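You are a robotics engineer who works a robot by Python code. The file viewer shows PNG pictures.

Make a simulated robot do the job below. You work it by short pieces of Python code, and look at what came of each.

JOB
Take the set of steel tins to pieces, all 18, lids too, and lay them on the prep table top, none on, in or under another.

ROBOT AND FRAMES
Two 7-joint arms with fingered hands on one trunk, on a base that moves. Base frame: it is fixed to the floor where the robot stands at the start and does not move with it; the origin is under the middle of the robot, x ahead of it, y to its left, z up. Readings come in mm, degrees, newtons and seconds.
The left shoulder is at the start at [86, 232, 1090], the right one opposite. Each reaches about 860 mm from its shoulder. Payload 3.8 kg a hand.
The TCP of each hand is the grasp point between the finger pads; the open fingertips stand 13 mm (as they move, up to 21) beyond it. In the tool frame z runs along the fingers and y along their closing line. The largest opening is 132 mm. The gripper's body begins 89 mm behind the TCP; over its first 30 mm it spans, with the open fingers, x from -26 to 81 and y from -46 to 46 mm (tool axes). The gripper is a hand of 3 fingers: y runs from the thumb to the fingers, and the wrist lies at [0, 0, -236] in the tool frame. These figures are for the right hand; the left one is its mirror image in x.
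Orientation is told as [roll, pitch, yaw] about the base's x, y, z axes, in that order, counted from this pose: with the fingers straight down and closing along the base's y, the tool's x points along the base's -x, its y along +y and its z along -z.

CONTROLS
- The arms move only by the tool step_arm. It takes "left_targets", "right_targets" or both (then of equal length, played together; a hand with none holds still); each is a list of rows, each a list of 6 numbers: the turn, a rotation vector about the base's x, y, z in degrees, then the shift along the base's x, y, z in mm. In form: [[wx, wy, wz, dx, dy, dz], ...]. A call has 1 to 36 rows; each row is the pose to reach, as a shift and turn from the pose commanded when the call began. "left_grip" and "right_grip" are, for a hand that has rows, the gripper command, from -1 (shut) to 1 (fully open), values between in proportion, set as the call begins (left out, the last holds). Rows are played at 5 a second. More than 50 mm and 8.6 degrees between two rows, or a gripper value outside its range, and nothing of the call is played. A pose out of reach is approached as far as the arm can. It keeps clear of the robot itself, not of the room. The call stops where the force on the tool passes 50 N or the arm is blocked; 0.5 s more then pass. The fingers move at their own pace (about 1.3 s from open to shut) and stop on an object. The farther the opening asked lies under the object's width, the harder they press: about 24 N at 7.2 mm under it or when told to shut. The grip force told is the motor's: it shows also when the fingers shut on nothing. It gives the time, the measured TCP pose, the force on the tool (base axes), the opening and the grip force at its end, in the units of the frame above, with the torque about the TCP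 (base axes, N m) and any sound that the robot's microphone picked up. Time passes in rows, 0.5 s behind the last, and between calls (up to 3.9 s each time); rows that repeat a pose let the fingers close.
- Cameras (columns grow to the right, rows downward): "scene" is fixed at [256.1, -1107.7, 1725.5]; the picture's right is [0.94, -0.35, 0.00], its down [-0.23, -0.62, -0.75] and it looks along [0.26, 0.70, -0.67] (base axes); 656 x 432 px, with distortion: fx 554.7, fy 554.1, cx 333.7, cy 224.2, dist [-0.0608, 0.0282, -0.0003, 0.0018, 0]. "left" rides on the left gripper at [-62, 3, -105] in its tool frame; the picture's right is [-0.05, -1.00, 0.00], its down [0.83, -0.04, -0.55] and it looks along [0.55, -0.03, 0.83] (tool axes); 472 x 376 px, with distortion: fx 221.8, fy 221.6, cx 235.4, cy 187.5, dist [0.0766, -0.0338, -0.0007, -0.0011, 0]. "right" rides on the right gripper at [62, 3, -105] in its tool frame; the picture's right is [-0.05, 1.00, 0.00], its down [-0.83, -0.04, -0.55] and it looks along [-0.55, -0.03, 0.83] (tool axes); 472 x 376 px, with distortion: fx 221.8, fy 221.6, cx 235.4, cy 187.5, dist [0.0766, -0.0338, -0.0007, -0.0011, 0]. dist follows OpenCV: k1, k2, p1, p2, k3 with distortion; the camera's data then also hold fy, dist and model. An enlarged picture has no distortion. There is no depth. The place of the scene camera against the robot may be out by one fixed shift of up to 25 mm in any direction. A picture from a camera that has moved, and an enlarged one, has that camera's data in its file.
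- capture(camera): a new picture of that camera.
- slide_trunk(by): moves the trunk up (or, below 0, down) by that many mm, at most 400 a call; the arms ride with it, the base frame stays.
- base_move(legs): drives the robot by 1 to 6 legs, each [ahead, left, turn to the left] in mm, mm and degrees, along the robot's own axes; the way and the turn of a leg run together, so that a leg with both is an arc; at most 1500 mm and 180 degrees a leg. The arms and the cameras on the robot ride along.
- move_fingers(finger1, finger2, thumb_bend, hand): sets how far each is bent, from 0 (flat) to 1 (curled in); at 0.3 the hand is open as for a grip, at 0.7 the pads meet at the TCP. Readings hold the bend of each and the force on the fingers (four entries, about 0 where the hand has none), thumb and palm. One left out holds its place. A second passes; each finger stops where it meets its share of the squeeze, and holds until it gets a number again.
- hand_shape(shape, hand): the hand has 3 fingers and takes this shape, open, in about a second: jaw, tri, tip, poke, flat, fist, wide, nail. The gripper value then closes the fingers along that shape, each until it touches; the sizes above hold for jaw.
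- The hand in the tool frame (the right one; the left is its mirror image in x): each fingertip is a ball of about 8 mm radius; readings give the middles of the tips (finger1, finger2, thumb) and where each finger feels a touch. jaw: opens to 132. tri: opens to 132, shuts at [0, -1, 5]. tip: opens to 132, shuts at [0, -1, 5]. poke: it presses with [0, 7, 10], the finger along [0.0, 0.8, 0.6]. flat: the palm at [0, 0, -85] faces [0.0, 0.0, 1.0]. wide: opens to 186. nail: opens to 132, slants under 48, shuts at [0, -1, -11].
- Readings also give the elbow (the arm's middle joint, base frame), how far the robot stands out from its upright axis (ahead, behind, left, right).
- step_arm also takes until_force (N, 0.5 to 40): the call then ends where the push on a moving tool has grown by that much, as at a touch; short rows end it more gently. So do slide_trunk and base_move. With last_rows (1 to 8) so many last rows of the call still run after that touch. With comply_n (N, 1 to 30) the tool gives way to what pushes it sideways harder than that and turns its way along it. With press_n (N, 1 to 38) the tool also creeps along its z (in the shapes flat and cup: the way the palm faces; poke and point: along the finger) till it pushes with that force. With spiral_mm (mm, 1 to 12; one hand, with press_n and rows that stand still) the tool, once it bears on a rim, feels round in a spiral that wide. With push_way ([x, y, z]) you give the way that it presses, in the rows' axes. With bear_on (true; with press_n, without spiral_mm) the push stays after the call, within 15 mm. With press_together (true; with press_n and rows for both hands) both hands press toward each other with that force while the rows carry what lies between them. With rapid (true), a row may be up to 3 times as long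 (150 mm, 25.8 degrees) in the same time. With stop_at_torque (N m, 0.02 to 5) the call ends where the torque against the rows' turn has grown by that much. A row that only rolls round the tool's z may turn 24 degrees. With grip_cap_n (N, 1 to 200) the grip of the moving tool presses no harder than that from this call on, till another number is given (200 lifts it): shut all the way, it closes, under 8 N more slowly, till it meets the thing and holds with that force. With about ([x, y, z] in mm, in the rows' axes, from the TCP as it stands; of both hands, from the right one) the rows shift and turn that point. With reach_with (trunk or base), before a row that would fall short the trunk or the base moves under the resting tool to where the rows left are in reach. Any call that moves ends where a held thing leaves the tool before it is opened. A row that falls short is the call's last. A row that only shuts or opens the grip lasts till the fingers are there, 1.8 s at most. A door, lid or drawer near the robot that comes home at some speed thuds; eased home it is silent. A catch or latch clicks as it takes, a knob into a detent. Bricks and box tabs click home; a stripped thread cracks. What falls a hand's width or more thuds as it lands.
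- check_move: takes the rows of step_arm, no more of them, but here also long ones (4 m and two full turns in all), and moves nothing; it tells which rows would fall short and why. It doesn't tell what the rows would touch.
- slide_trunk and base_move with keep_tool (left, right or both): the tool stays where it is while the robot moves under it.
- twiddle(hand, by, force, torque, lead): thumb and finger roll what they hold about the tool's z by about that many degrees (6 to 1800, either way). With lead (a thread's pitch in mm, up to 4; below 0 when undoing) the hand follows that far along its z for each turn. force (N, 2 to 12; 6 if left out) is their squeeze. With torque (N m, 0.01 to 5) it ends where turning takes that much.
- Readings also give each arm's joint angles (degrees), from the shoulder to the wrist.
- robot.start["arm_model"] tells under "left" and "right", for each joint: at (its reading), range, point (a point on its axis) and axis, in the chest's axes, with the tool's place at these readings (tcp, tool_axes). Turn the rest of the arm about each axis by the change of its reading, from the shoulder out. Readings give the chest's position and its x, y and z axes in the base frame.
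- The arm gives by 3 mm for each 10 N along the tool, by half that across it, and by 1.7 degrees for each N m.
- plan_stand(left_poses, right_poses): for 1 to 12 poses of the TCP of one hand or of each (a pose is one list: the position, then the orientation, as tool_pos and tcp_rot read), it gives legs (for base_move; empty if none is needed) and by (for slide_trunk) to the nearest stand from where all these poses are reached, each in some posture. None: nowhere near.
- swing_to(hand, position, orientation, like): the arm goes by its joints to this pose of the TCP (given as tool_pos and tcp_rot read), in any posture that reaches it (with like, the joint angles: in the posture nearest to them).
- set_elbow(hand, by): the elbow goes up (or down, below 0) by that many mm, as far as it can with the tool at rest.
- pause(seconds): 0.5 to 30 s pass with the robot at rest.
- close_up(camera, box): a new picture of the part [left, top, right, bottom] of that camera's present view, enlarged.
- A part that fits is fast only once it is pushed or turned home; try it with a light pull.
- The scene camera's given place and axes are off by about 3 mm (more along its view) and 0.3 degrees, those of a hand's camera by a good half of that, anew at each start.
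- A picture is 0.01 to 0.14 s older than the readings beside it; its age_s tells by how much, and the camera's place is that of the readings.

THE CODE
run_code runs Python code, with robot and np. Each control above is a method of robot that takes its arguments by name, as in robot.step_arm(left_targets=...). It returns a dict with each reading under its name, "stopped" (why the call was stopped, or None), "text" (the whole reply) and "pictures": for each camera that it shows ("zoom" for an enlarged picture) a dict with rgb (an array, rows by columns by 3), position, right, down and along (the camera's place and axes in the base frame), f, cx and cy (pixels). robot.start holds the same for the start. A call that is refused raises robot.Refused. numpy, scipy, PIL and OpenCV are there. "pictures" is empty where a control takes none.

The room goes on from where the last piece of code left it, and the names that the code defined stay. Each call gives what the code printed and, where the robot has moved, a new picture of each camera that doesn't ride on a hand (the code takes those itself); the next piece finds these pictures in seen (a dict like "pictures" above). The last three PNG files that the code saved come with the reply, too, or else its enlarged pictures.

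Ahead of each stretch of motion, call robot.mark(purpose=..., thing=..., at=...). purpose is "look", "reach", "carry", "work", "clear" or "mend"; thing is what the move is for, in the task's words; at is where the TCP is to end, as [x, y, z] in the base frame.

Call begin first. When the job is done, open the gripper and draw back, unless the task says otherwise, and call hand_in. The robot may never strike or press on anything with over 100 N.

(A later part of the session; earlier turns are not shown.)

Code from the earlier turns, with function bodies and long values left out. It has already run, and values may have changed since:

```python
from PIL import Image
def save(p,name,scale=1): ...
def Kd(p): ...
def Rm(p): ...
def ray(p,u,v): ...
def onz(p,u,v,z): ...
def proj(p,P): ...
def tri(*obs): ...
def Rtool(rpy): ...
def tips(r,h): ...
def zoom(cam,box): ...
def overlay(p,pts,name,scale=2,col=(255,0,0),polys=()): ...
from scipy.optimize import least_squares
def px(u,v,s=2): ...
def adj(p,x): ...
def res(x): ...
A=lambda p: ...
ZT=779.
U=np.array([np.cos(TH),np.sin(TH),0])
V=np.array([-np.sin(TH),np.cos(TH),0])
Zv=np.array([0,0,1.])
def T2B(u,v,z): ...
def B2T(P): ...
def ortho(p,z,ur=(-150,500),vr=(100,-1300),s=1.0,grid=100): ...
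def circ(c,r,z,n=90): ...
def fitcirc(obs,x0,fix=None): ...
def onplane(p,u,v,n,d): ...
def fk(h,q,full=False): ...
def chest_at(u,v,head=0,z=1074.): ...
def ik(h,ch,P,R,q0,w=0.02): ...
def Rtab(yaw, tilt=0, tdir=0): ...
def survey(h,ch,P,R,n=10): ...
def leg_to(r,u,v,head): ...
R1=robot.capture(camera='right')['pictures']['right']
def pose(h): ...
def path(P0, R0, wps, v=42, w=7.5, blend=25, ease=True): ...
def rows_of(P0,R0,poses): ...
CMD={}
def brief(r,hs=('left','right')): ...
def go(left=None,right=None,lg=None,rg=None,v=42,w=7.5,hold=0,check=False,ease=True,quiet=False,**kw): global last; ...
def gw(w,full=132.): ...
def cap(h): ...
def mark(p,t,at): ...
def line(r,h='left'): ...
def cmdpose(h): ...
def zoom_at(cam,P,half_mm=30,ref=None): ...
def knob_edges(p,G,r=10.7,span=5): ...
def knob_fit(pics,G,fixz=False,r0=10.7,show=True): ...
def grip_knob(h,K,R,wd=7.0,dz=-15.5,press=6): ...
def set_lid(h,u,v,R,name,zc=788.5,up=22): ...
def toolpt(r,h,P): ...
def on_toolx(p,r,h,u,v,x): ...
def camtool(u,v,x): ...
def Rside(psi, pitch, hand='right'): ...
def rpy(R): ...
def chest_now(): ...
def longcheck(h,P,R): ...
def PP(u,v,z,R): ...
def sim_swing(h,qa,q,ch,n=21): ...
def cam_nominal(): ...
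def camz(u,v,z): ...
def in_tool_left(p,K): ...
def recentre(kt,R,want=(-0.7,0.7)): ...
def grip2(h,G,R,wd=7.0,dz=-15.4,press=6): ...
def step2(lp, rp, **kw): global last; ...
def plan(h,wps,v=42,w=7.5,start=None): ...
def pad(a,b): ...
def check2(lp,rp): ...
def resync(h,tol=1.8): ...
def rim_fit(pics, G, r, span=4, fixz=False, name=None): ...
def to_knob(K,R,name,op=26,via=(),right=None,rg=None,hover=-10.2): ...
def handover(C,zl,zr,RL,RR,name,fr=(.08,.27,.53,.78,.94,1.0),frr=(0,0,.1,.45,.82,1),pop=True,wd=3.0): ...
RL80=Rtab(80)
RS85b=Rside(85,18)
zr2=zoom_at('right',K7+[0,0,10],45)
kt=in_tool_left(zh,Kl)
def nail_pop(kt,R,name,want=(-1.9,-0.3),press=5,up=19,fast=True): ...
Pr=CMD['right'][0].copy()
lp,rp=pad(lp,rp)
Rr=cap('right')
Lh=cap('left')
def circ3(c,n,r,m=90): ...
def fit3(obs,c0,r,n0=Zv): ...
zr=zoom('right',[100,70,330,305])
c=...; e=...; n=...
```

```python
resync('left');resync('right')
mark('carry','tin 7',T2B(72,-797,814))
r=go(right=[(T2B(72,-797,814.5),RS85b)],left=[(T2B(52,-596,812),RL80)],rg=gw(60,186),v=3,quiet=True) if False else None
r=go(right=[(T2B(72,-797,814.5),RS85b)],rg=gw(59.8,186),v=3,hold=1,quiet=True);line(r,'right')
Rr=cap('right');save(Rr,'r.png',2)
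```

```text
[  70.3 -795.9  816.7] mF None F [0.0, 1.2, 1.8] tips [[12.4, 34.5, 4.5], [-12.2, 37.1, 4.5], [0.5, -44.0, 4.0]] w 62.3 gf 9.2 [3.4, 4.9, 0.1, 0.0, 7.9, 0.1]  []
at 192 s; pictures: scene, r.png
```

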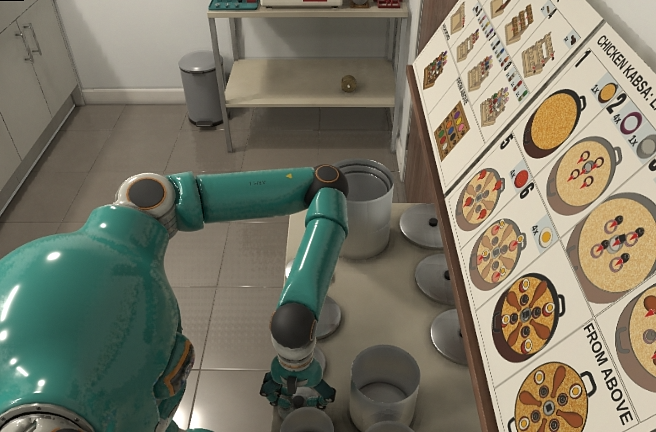

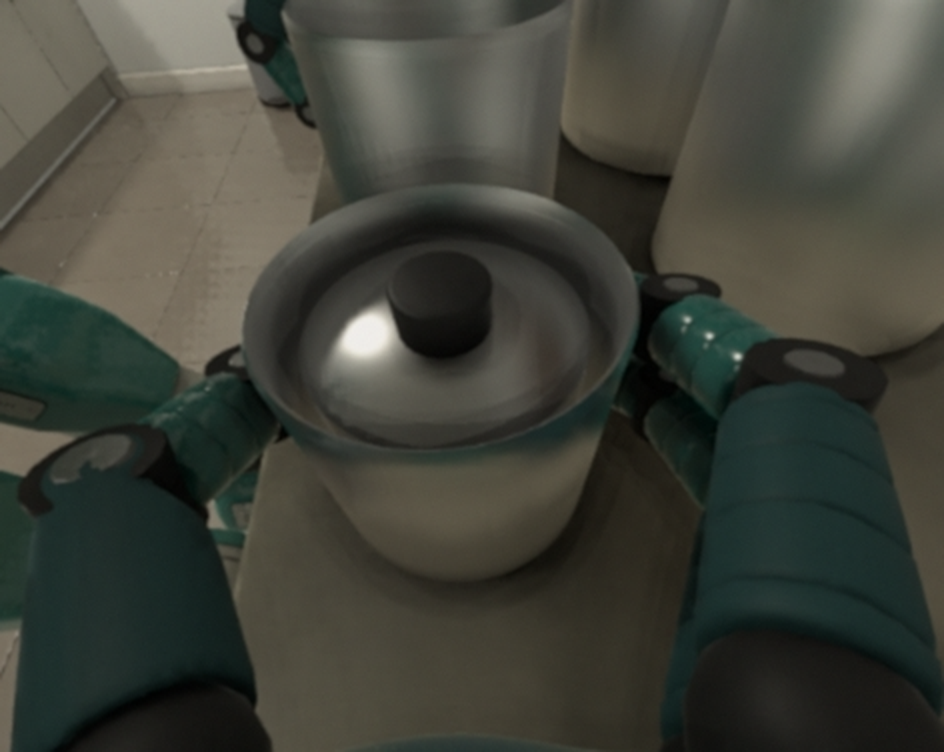

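```python
rr={'left_tool_pos':T2B(74.3,-692.6,867.7).tolist(),'left_tcp_rot':rpy(RL80)}
k=on_toolx(zr2,rr,'left',*px(447,455),0);print('knob top',k)
for nm,q,x in[('thumb ball',(575,462),0),('thumb nail out',(640,495),0),('thumb back',(668,465),0),('th kn centre',(680,398),9),('th kn bottom',(690,452),9),('th kn lowout',(740,435),9),('th kn out',(762,395),9),('f2 ball',(335,520),12),('f2 back',(270,572),12),('f2 back2',(220,535),12),('f2 kn c',(160,496),21),('f2 kn bottom',(165,537),21),('f2 kn lowout',(115,525),21),('f2 kn out',(92,480),21)]:
    print(nm,on_toolx(zr2,rr,'left',*px(*q),x)-k*[0,1,1])
c,n,e=fit3([(Rr,*px(*q)) for q in[(243,330),(275,255),(350,203),(450,185),(550,200),(620,255),(640,310),(600,395),(520,443),(420,457),(320,442),(262,393)]],T2B(72,-800,852),33)
print(B2T(c),np.round([n@U,n@V,n[2]],3).tolist(),e)
```

```text
knob top [0.  6.2 3.5]
thumb ball [  0.  -16.1   0.9]
thumb nail out [  0.  -24.5   6.8]
thumb back [  0.  -27.7   1.1]
th kn centre [  9.  -27.6 -19.5]
th kn bottom [  9.  -29.3 -10.9]
th kn lowout [  9.  -34.7 -13.8]
th kn out [  9.  -36.5 -20.1]
f2 ball [12.  12.7 -1. ]
f2 back [12.  22.2  9.4]
f2 back2 [12.  27.4  2.3]
f2 kn c [ 21.   29.7 -15. ]
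f2 kn bottom [21.  30.6 -7.9]
f2 kn lowout [21.  36.  -9.8]
f2 kn out [ 21.   36.8 -17.4]
[  64.4 -815.3  856.2] [0.005, -0.014, 1.0] 0.4954729307199699
at 192 s; pictures: none, as the robot has not moved
```

```python
resync('left');resync('right')
mark('clear','tin 7',T2B(66,-850,892))
r=go(right=[],left=[(T2B(52,-596,814),RL80)],rg=gw(88,186),hold=1,quiet=True);line(r,'right')
K8=T2B(68,-806,850)
RS85c=Rside(85,15)
N8=np.r_[K8[:2],878];st8=N8-RS85c[:,2]*52
r=go(left=[(T2B(54,-600,880),RL80),(T2B(62,-670,915),RL80),(T2B(66,-740,912),RL80)],right=[(T2B(68,-818,850),RS85b),(st8,RS85c)],v=38,quiet=True);line(r);line(r,'right')
mark('reach','tin 8',K8+[0,0,1])
last=robot.hand_shape(shape='jaw',hand='left');resync('left');resync('right')
r=go(left=[(K8+[0,0,40]+V*10,RL80),(K8+[0,0,25],RL80)],lg=gw(20),v=22,hold=4);print(r['left_fingertips'])
zh=zoom_at('left',K8,28);Kl=knob_fit([zh],K8,r0=10.2);kt=in_tool_left(zh,Kl);print(kt)
zl2=zoom_at('left',K8,50);zr2=zoom_at('right',K8+[0,0,12],45);save(zl2,'a.png',2);save(zr2,'b.png',2)
```

```text
[  70.5 -796.   816.6] mF None F [0.1, -1.1, -0.1] tips [[11.7, 38.0, 4.9], [-11.9, 40.1, 4.9], [-0.6, -47.8, 4.0]] w 69.8 gf 0.1 [0.0, 0.0, 0.0, 0.0, 0.1, 0.1]  []
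[  67.3 -741.1  911. ] mF None F [-0.1, 0.6, 0.3] tips [[-12.4, 22.4, -11.0], [11.8, 22.3, -11.6], [0.3, -22.7, -11.8]] w 29.1 gf 0.1 [0.0, 0.0, 0.0, 0.0, 0.1, 0.0]  []
[  65.  -856.8  889.7] mF None F [-0.7, 0.3, -0.2] tips [[11.7, 50.7, 4.6], [-11.6, 51.5, 5.3], [-0.5, -53.0, 3.9]] w 84.6 gf 0.1 [0.0, 0.0, 0.0, 0.0, 0.0, 0.0]  []
left T [  69.5 -805.6  873.7] rot [0.1, -0.1, 59.5] F [0.1, 0.2, 0.0] M [0.01, 0.0, -0.01] w 22.6 gf 0.0 ff [0.0, 0.0, 0.0, 0.0, 0.1, 0.0] 
    elbow [  91.7 -510.5 1117.5] q [121.6, 10.8, -76.5, 84.8, -86.1, 87.8, 89.7]
  t 199.0 stopped None ["left joints allow a turn about the tool's z of: [260.0, -80.0]"]
[[-12.4, 15.1, 4.9], [12.0, 15.6, 4.7], [0.3, -21.4, 3.5]]
knob T [  67.3 -805.5  845.6] r 10.17 med res 0.09
[-0.2  0.7 28. ]
at 199 s; pictures: scene, k0.png, a.png, b.png
```

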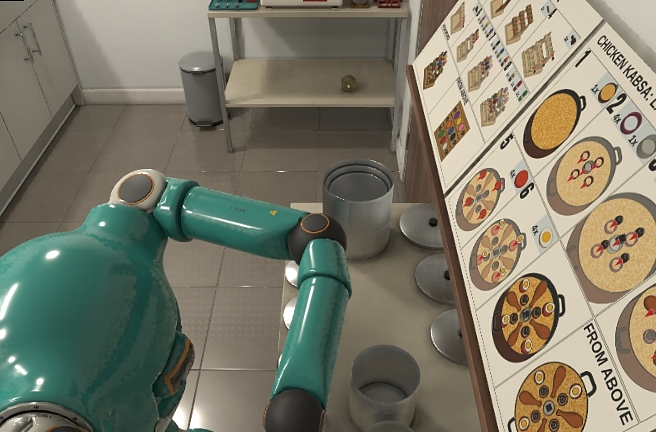

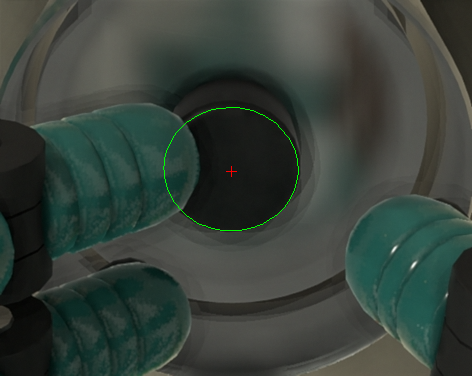

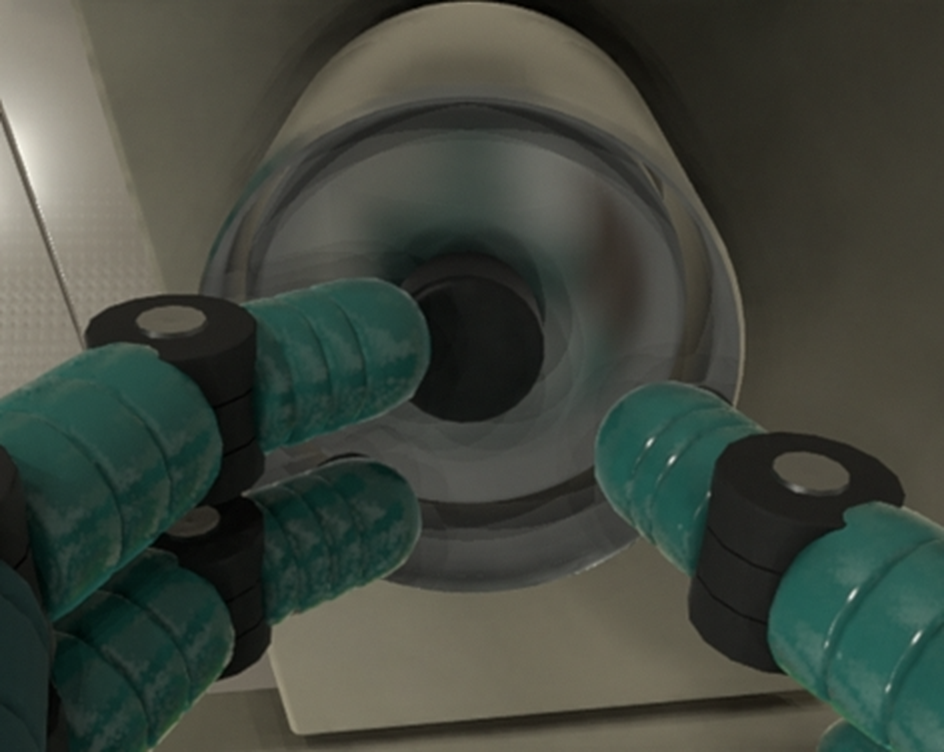

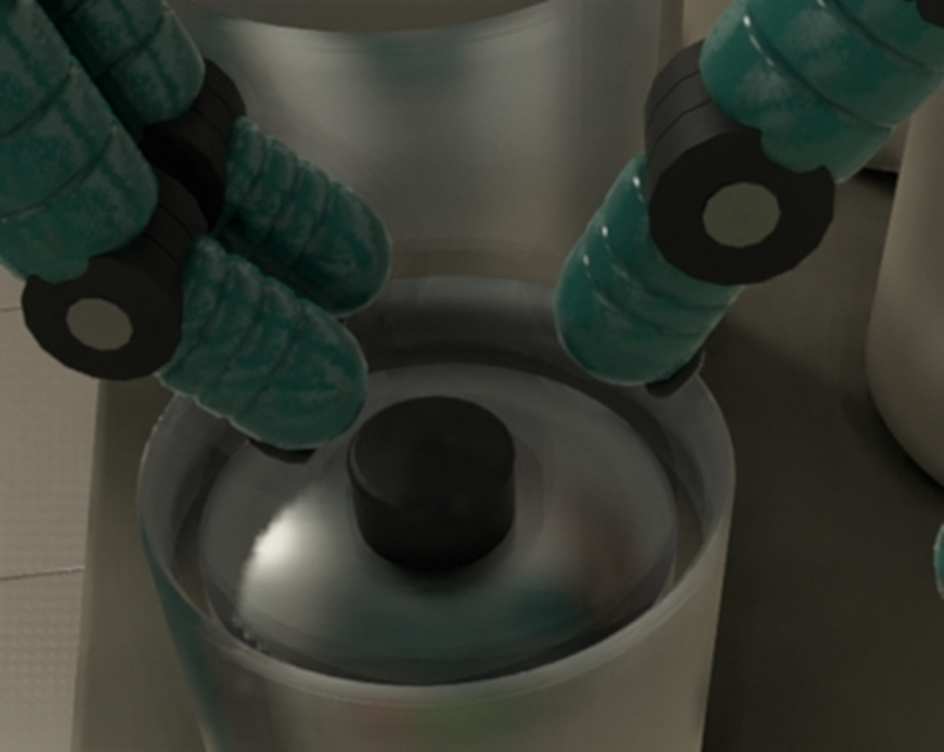

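```python
for z in(847,850,852):
    x,e=fitcirc([(zl2,*px(*q)) for q in[(544,345),(535,382),(510,409),(471,421),(435,412),(535,312)]],[*K8[:2],10,0],fix=z);print('knob',z,in_tool_left(zl2,np.r_[x[:2],z]),x[2].round(2),round(e,2))
    x,e=fitcirc([(zl2,*px(*q)) for q in[(200,290),(232,205),(330,122),(470,96),(610,125),(700,200),(745,330),(600,562),(480,592),(400,585)]],[*K8[:2],33,0],fix=z+1.5);print('   rim',in_tool_left(zl2,np.r_[x[:2],z+1.5]),x[2].round(2),round(e,2))
print('balls',on_toolx(zl2,last,'left',*px(662,448),0),on_toolx(zl2,last,'left',*px(362,345),-12))
zl3=zoom_at('left',K8,50);save(zl3,'a.png',2)
```

```text
knob 847 [-1.5  0.6 26.6] 10.28 0.19
   rim [ 1.4  0.3 25.1] 36.28 0.78
knob 850 [-2.9  0.7 23.6] 10.04 0.18
   rim [-0.1  0.4 22.1] 35.45 0.76
knob 852 [-3.8  0.7 21.6] 9.89 0.18
   rim [-1.   0.4 20.1] 34.89 0.75
balls [  0.  -21.    4.8] [-12.   13.9   3. ]
at 199 s; pictures: a.png
```

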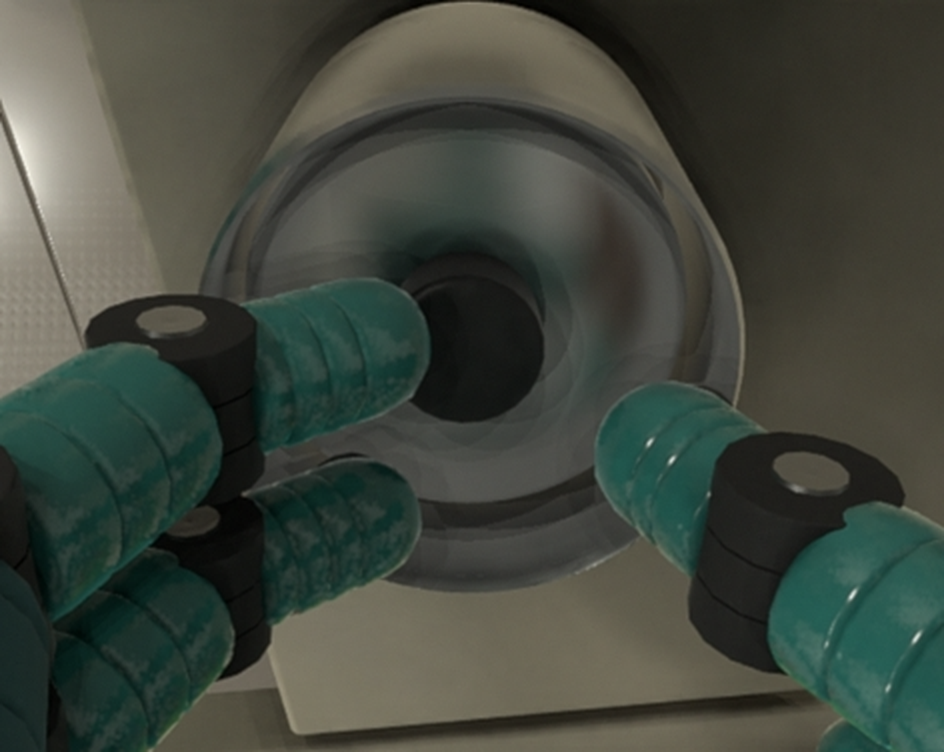

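```python
d=recentre([-2.4,0.7],RL80,want=(-0.8,-0.9));G8=np.r_[CMD['left'][0][:2]+d[:2],849];print(B2T(G8))
r=go(left=[(np.r_[G8[:2],866],RL80),(np.r_[G8[:2],847],RL80)],v=6,until_force=4,quiet=True);line(r)
zr2=zoom_at('right',K8+[0,0,10],40);save(zr2,'a.png',2)
if r['left_tool_pos'][2]<855:
    r=go(left=[],lg=gw(9),hold=6,press_n=8,quiet=True);line(r)
    P,_=pose('left');zc8=P[2];CMD['left']=(np.r_[G8[:2],P[2]-0.4*r['left_contact_force'][2]],RL80)
    mark('carry','tin 8',np.r_[G8[:2],924])
    r=go(left=[(CMD['left'][0]+[0,0,16],RL80)],v=5,hold=2,quiet=True);line(r)
    zr3=zoom_at('right',K8+[0,0,10],40);save(zr3,'b.png',2)
line(r,'right')
```

```text
[  66.7 -804.1  849. ]
left T [  68.  -804.8  850.3] rot [0.1, -0.1, 59.5] F [0.3, -0.1, 1.1] M [-0.01, 0.01, 0.01] w 20.4 gf 0.0 ff [0.8, 0.0, 0.1, 0.0, 0.4, 0.1] 
    elbow [  89.3 -506.  1108.6] q [119.6, 10.4, -78.4, 85.3, -88.0, 86.0, 90.1]
  t 201.0 stopped stopped in row 6 (left hand): the force on the tool changed by as much as was asked; the commanded pose now lies on the row's line, as far along as the tool got ["left joints allow a turn about the tool's z of: [260.0, -80.0]", "stopped in row 6 (left hand): the force on the tool changed by as much as was asked; the commanded pose now lies on the row's line, as far along as the tool got"]
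[  68.  -804.8  850.3] mF None F [0.3, -0.1, 1.1] tips [[-12.3, 16.9, 4.8], [12.8, 17.8, 4.7], [-0.1, -19.2, 3.9]] w 20.4 gf 0.0 [0.8, 0.0, 0.1, 0.0, 0.4, 0.1] stopped in row 6 (left hand): the force on the tool changed by as much as was asked; the commanded pose now lies on the row's line, as far along as the tool got []
[  68.6 -805.7  848.9] mF [0.72, -0.04, 7.15] F [-0.3, 0.6, 6.6] tips [[-11.9, 12.8, 3.5], [11.8, 13.9, 3.6], [0.0, -14.0, 2.7]] w 15.6 gf 22.3 [9.4, 12.4, 0.1, 0.0, 21.7, 0.0]  []
[  68.9 -804.6  862.5] mF [0.48, 0.47, -1.03] F [0.7, 0.0, -1.3] tips [[-11.9, 12.8, 3.5], [11.8, 13.9, 3.6], [0.0, -14.0, 2.7]] w 15.2 gf 20.9 [8.8, 11.1, 0.0, 0.1, 18.8, 0.0]  []
[  64.9 -856.8  889.8] mF [-0.05, 0.26, 0.39] F [0.2, -0.1, -0.8] tips [[11.7, 50.7, 4.6], [-11.6, 51.5, 5.3], [-0.5, -53.0, 3.9]] w 84.6 gf 0.1 [0.1, 0.0, 0.0, 0.0, 0.0, 0.0]  []
at 204 s; pictures: scene, a.png, b.png
```

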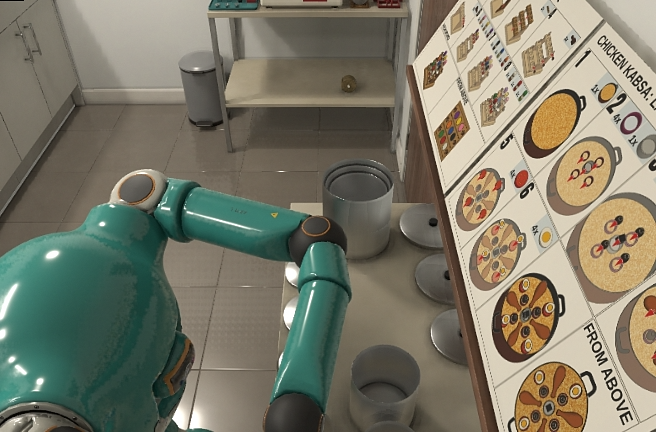

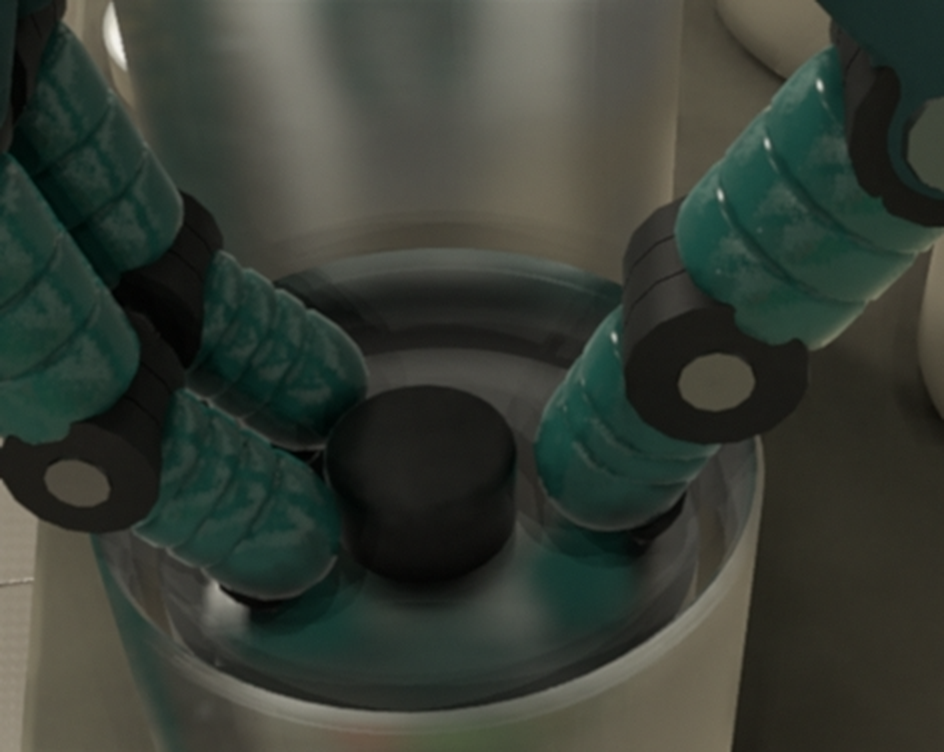

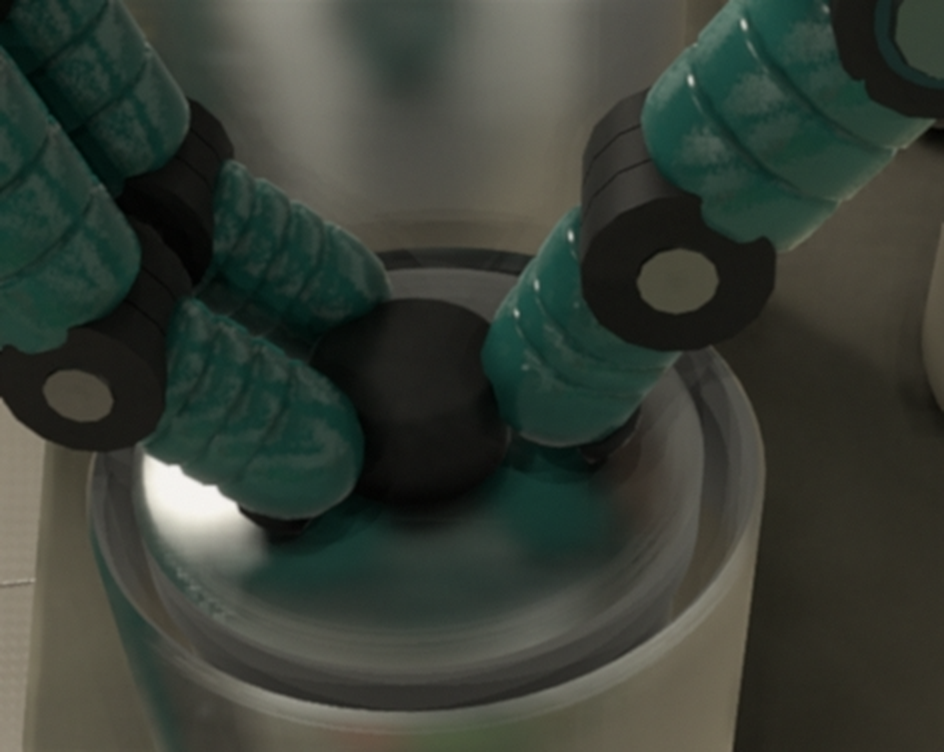

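```python
MR=(np.array([62,3,-105.]),np.array([[-.0521,.9986,0],[-.83,-.043,-.556],[-.555,-.029,.831]]))
def in_tool_right(p,K): return MR[0]+MR[1].T@(Rm(p)@(K-np.array(p['position'])))
resync('right')
C8=T2B(66,-805,0)
Pl=CMD['left'][0].copy();Pe=np.r_[Pl[:2],925];S=CMD['right'][0].copy();N=np.r_[T2B(63,-805,0)[:2],879]-RS85c[:,2]*22
r=step2([(Pl+(Pe-Pl)*f,RL80) for f in(.1,.35,.65,.9,1)],[(S+(N-S)*f,RS85c) for f in(0,0,.2,.7,1)]);line(r);line(r,'right')
Rr=cap('right');save(Rr,'r.png',2)
zr=zoom('right',[110,40,340,290]);save(zr,'a.png',2)
```

```text
[  68.  -804.5  925. ] mF None F [-0.6, -1.2, -0.9] tips [[-11.9, 12.8, 3.5], [11.8, 13.9, 3.6], [0.0, -14.0, 2.7]] w 15.2 gf 21.3 [8.7, 11.2, 0.0, 0.0, 18.8, 0.0]  []
[  60.1 -826.   884.2] mF None F [-0.5, 0.3, 0.7] tips [[11.7, 50.7, 4.6], [-11.6, 51.5, 5.3], [-0.5, -53.0, 3.9]] w 84.6 gf 0.0 [0.0, 0.1, 0.1, 0.1, 0.1, 0.1]  []
at 206 s; pictures: scene, r.png, a.png
```

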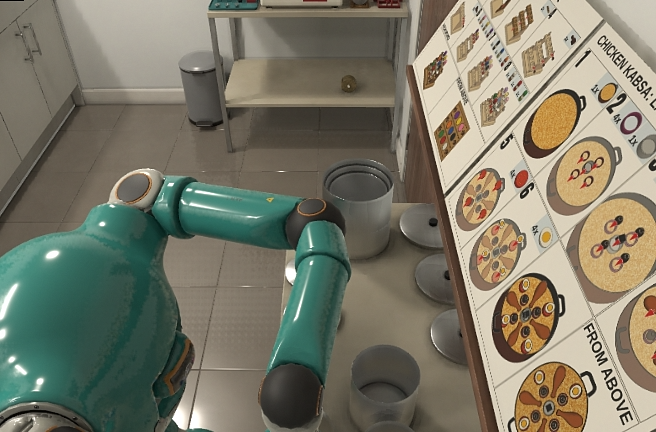

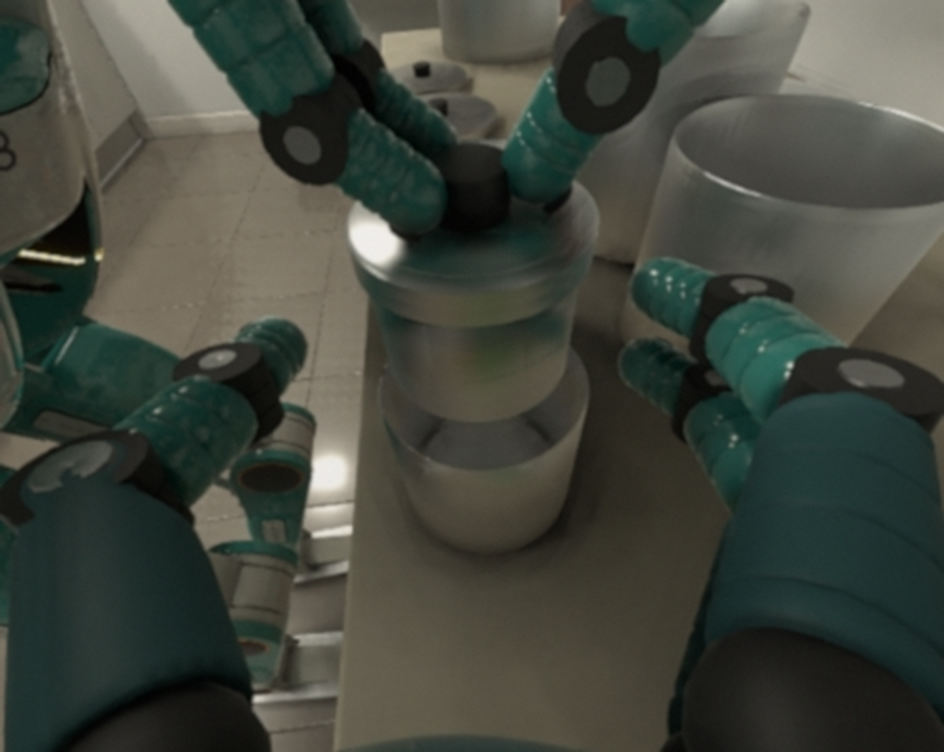

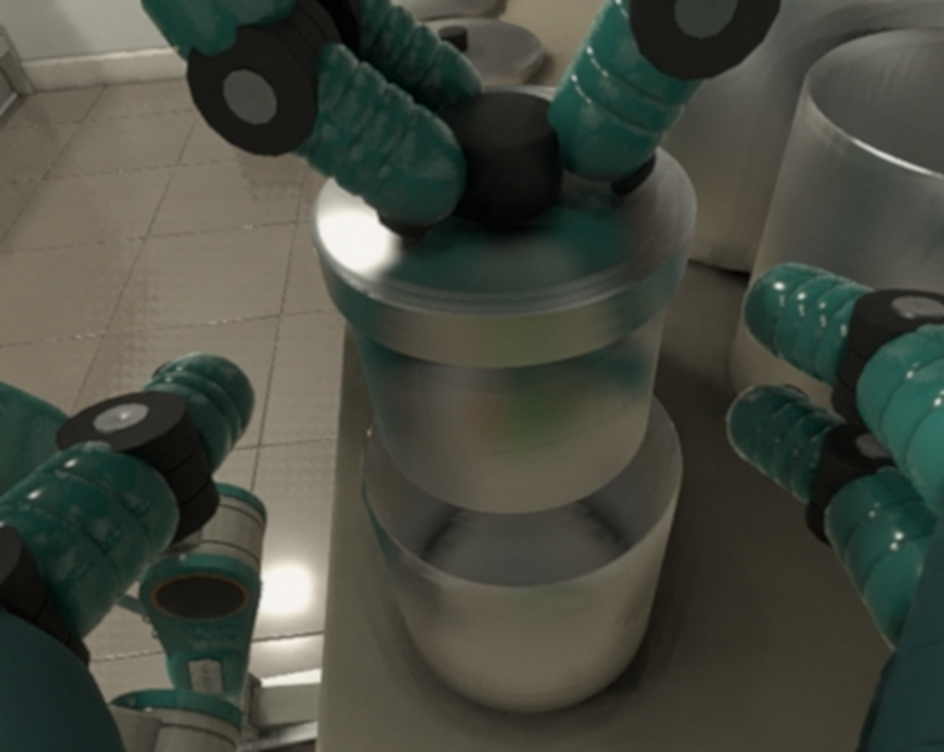

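```python
for z in(910,912.5):
    x,e=fitcirc([(zr,*px(*q)) for q in[(313,220),(330,265),(400,303),(500,314),(600,297),(670,258),(696,205),(670,155),(332,180)]],[*C8[:2],28,0],fix=z);print('lid',z,B2T(np.r_[x[:2],z]),x[2].round(1),round(e,2),in_tool_right(zr,np.r_[x[:2],z]))
cxy=x[:2];RL8=x[2]
def z_at(p,u,v,cxy,r):
    o,w=ray(p,u,v);a=w[:2]@w[:2];b=2*w[:2]@(o[:2]-cxy);c=(o[:2]-cxy)@(o[:2]-cxy)-r*r
    t=(-b-np.sqrt(b*b-4*a*c))/(2*a);return (o+w*t)[2]
print('skirt bottom',z_at(zr,*px(505,366),cxy,RL8),'bottom',z_at(zr,*px(515,513),cxy,RL8-3.5),'rim7',z_at(zr,*px(515,590),cxy,34.5))
for z in(855,858):
    x,e=fitcirc([(zr,*px(*q)) for q in[(378,435),(400,470),(450,502),(515,513),(580,499),(630,462),(650,415)]],[*C8[:2],25,0],fix=z);print('bottom',z,B2T(np.r_[x[:2],z]),x[2].round(1),round(e,2))
```

```text
lid 910 [  62.8 -799.8  910. ] 32.6 0.23 [31.9  1.5 16.7]
lid 912.5 [  62.4 -804.3  912.5] 31.3 0.22 [33.1  1.6 11.7]
skirt bottom 903.107551759002 bottom 860.8927121255667 rim7 842.4617963786438
bottom 855 [  62.7 -795.5  855. ] 32.3 0.27
bottom 858 [  62.5 -798.4  858. ] 31.5 0.26
at 206 s; pictures: none, as the robot has not moved
```

```python
resync('right',0.1)
N=CMD['right'][0]+RS85c[:,2]*17+RS85c[:,1]*1.5;N[2]=881
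r=go(right=[(N,RS85c)],rg=gw(62,186),v=9,quiet=True);line(r,'right')
r=go(right=[],rg=gw(42,186),hold=4,quiet=True);line(r);line(r,'right')
Rr=cap('right');save(Rr,'a.png',2)
if r['right_grasp_force']>12 and r['right_gripper_width']>44:
    mark('reach','lid of tin 8',CMD['left'][0]-[0,0,16])
    r=go(left=[(CMD['left'][0]+[0,0,1],RL80)],lg=gw(28),quiet=True)
    r=go(left=[(CMD['left'][0]+[0,0,12],RL80)],quiet=True);line(r)
    last=robot.hand_shape(shape='nail',hand='left');resync('left')
    r=go(left=[(CMD['left'][0]-[0,0,4],RL80)],lg=gw(26),hold=8,quiet=True);line(r);line(r,'right')
    g=T2B(68,-805,925);zh=zoom_at('left',g,28);Kl=knob_fit([zh],g,r0=10.2);kt=in_tool_left(zh,Kl);print(kt)
Rr=cap('right');save(Rr,'r.png',2)
```

```text
[  64.  -808.8  880.7] mF None F [0.8, -0.1, -0.8] tips [[11.9, 37.2, 4.7], [-12.5, 37.0, 5.4], [0.2, -40.6, 4.6]] w 60.5 gf 0.1 [0.1, 0.1, 0.0, 0.1, 0.1, 0.0]  []
[  67.8 -804.6  924.7] mF [-0.47, -0.03, -1.18] F [-0.6, -0.6, -1.2] tips [[-11.9, 12.8, 3.5], [11.8, 13.9, 3.6], [0.0, -14.0, 2.7]] w 14.7 gf 19.9 [8.8, 11.8, 0.0, 0.0, 18.9, 0.1]  []
[  63.9 -808.7  880.5] mF [0.45, 0.11, 0.05] F [1.1, 0.8, -0.2] tips [[11.8, 34.9, 5.2], [-11.5, 34.4, 5.3], [0.4, -33.8, 4.0]] w 52.3 gf 24.2 [11.2, 11.4, 0.1, 0.0, 22.3, 0.0]  []
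[  66.3 -803.7  936.5] mF None F [-0.3, -0.7, 0.3] tips [[-12.5, 21.5, 5.3], [12.0, 22.6, 5.2], [0.4, -22.5, 3.5]] w 29.2 gf 0.1 [0.1, 0.0, 0.1, 0.1, 0.0, 0.0]  []
[  69.  -803.4  933. ] mF [0.03, 0.03, -0.09] F [-0.4, 0.1, -0.2] tips [[-12.3, 20.4, -11.5], [11.2, 21.0, -11.5], [0.3, -24.2, -11.7]] w 28.6 gf 3.7 [0.1, 0.0, 0.0, 0.0, 0.0, 0.0]  []
[  63.9 -808.9  880.4] mF [0.1, -0.1, 0.0] F [-0.8, -1.3, 1.2] tips [[11.8, 34.9, 5.2], [-11.5, 34.4, 5.3], [0.4, -33.8, 4.0]] w 52.3 gf 23.8 [11.1, 11.3, 0.0, 0.1, 22.6, 0.0]  []
knob T [  65.5 -802.8  923.2] r 10.2 med res 0.0
[-0.7  0.7  9.1]
at 213 s; pictures: scene, a.png, k0.png, r.png
```

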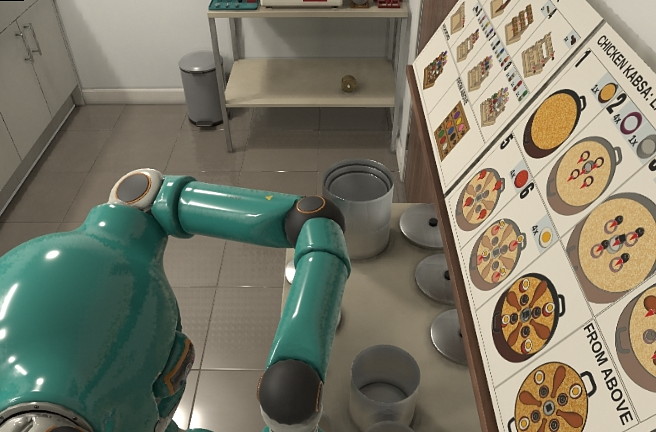

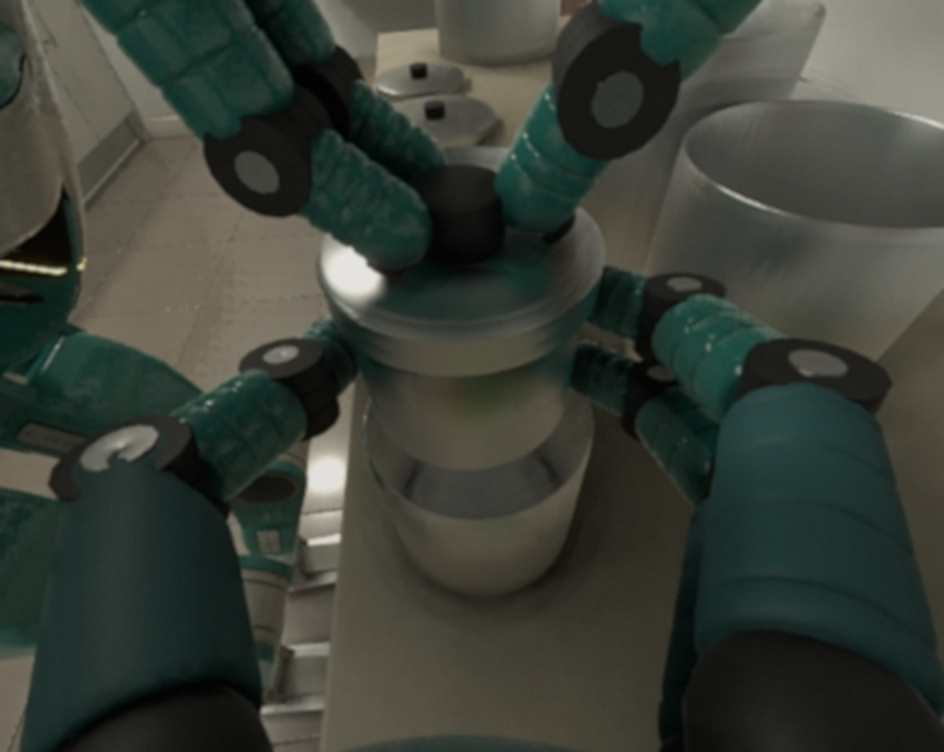

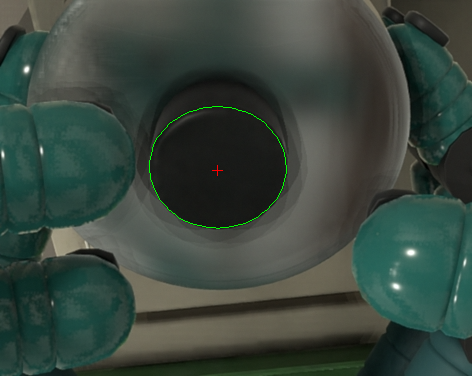

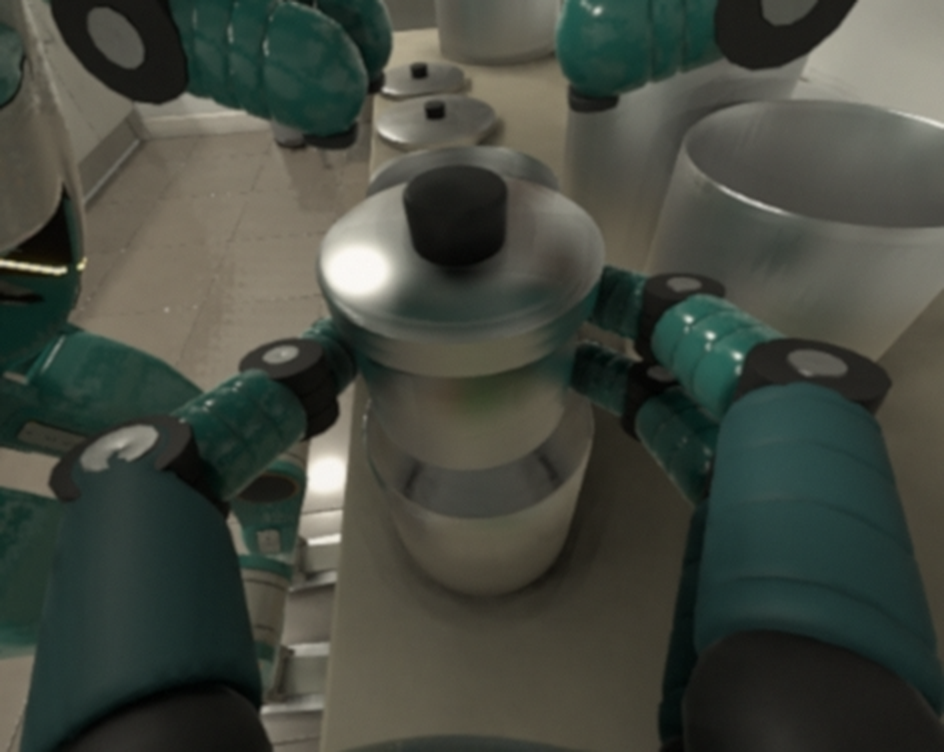

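```python
r=nail_pop(kt,RL80,'lid of tin 8',press=4,up=24)
Rr=cap('right');save(Rr,'r.png',2);Lh=cap('left');save(Lh,'l.png',2)
```

```text
left T [  66.7 -805.9  906.8] rot [0.0, -0.1, 59.7] F [-0.4, -0.6, 1.6] M [0.03, 0.01, 0.0] w 26.1 gf 0.0 ff [0.8, 0.0, 0.1, 0.0, 0.1, 0.0] 
    elbow [  92.1 -508.7 1141. ] q [124.4, 11.8, -73.9, 85.1, -83.4, 90.4, 90.0]
  t 215.2 stopped stopped in row 3 (left hand): the force on the tool changed by as much as was asked; the commanded pose now lies on the row's line, as far along as the tool got ["left joints allow a turn about the tool's z of: [260.0, -80.0]", "stopped in row 3 (left hand): the force on the tool changed by as much as was asked; the commanded pose now lies on the row's line, as far along as the tool got"]
[  66.7 -805.9  906.8] mF None F [-0.4, -0.6, 1.6] tips [[-11.8, 21.0, -11.1], [11.2, 21.0, -11.5], [0.3, -22.2, -12.2]] w 26.1 gf 0.0 [0.8, 0.0, 0.1, 0.0, 0.1, 0.0] stopped in row 3 (left hand): the force on the tool changed by as much as was asked; the commanded pose now lies on the row's line, as far along as the tool got []
[  67. -806.  905.] mF [0.18, 0.47, 4.39] F [0.2, 0.5, 3.1] tips [[-12.8, 15.0, -11.8], [12.0, 15.2, -12.1], [0.1, -15.5, -13.3]] w 15.2 gf 24.0 [10.3, 10.1, 0.0, 0.0, 19.3, 0.1]  []
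[  64.5 -809.5  879. ] mF [-0.14, -0.6, 0.11] F [-0.5, 0.0, -0.1] tips [[11.8, 34.0, 4.5], [-11.5, 34.4, 5.3], [0.0, -34.7, 4.0]] w 52.2 gf 24.2 [11.3, 11.8, 0.0, 0.1, 22.9, 0.1]  []
[  67.2 -805.4  932.5] mF None F [-0.1, 0.0, -0.4] tips [[-12.1, 15.0, -11.3], [12.1, 14.9, -10.3], [0.1, -15.5, -13.3]] w 13.9 gf 24.1 [10.3, 11.1, 0.0, 0.0, 18.4, 0.0]  ['heard: pop']
[  64.4 -809.5  879.5] mF None F [0.7, 0.5, 0.4] tips [[11.8, 34.0, 4.5], [-11.5, 34.4, 5.3], [0.0, -34.7, 4.0]] w 52.2 gf 24.0 [11.7, 11.4, 0.0, 0.0, 23.1, 0.0]  ['heard: pop']
at 220 s; pictures: scene, r.png, l.png
```

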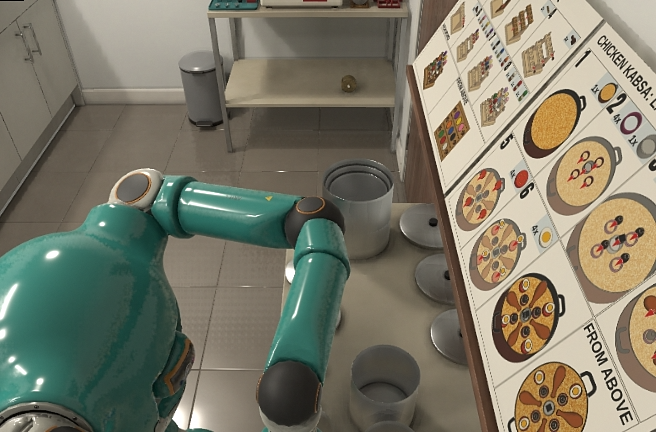

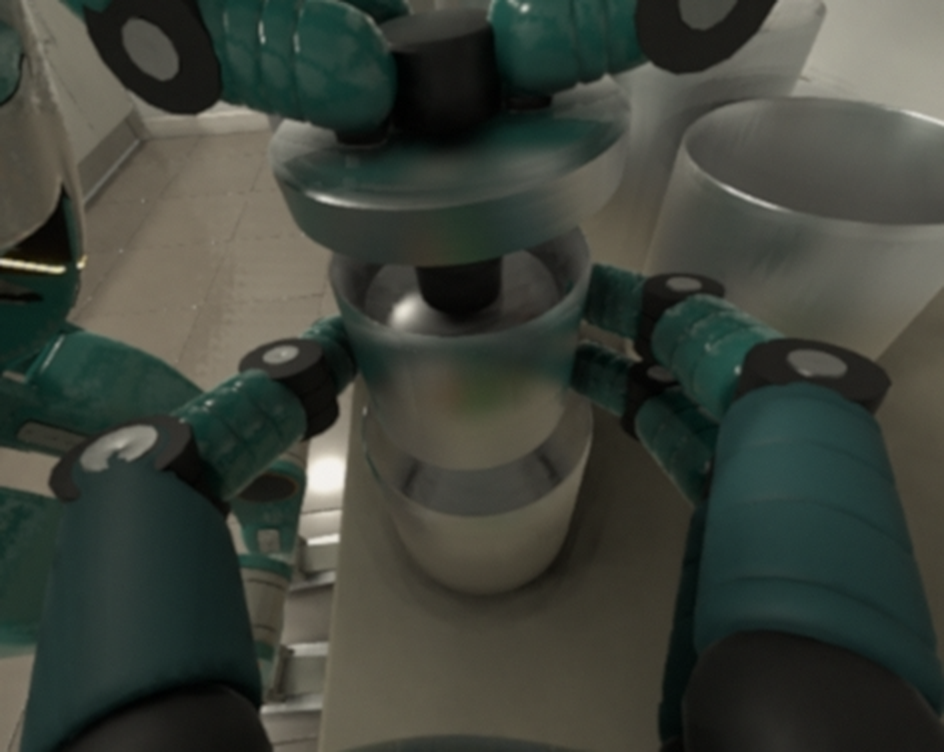

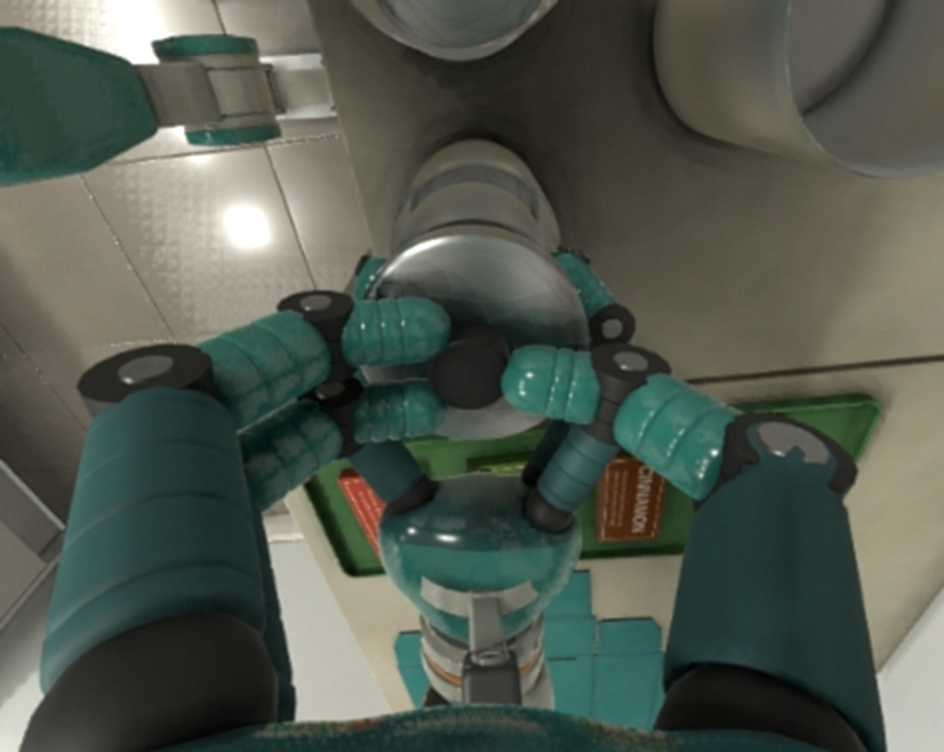

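```python
za=zoom('left',[270,180,452,325]);save(za,'a.png',2)
p=R1;im=Image.fromarray(p['rgb'][50:250,0:140]).resize((700,1000),Image.LANCZOS);im.save('b.png')
for P in[T2B(0,-965,779),T2B(100,-965,779),T2B(200,-965,779),T2B(330,-965,779)]: print(proj(za,P)[0]*2,(proj(R1,P)[0]-[0,50])*5)
ortho(Lh,ZT,ur=(-150,500),vr=(-650,-1300),s=1.5).save('c.png')
```

```text
[-328.   199.6] [272.1 362.1]
[ 17.6 167.2] [388.5 582.4]
[377.4 133.4] [480.2 757.5]
[868.2  87.4] [573.  938.8]
at 220 s; pictures: a.png, b.png, c.png
```

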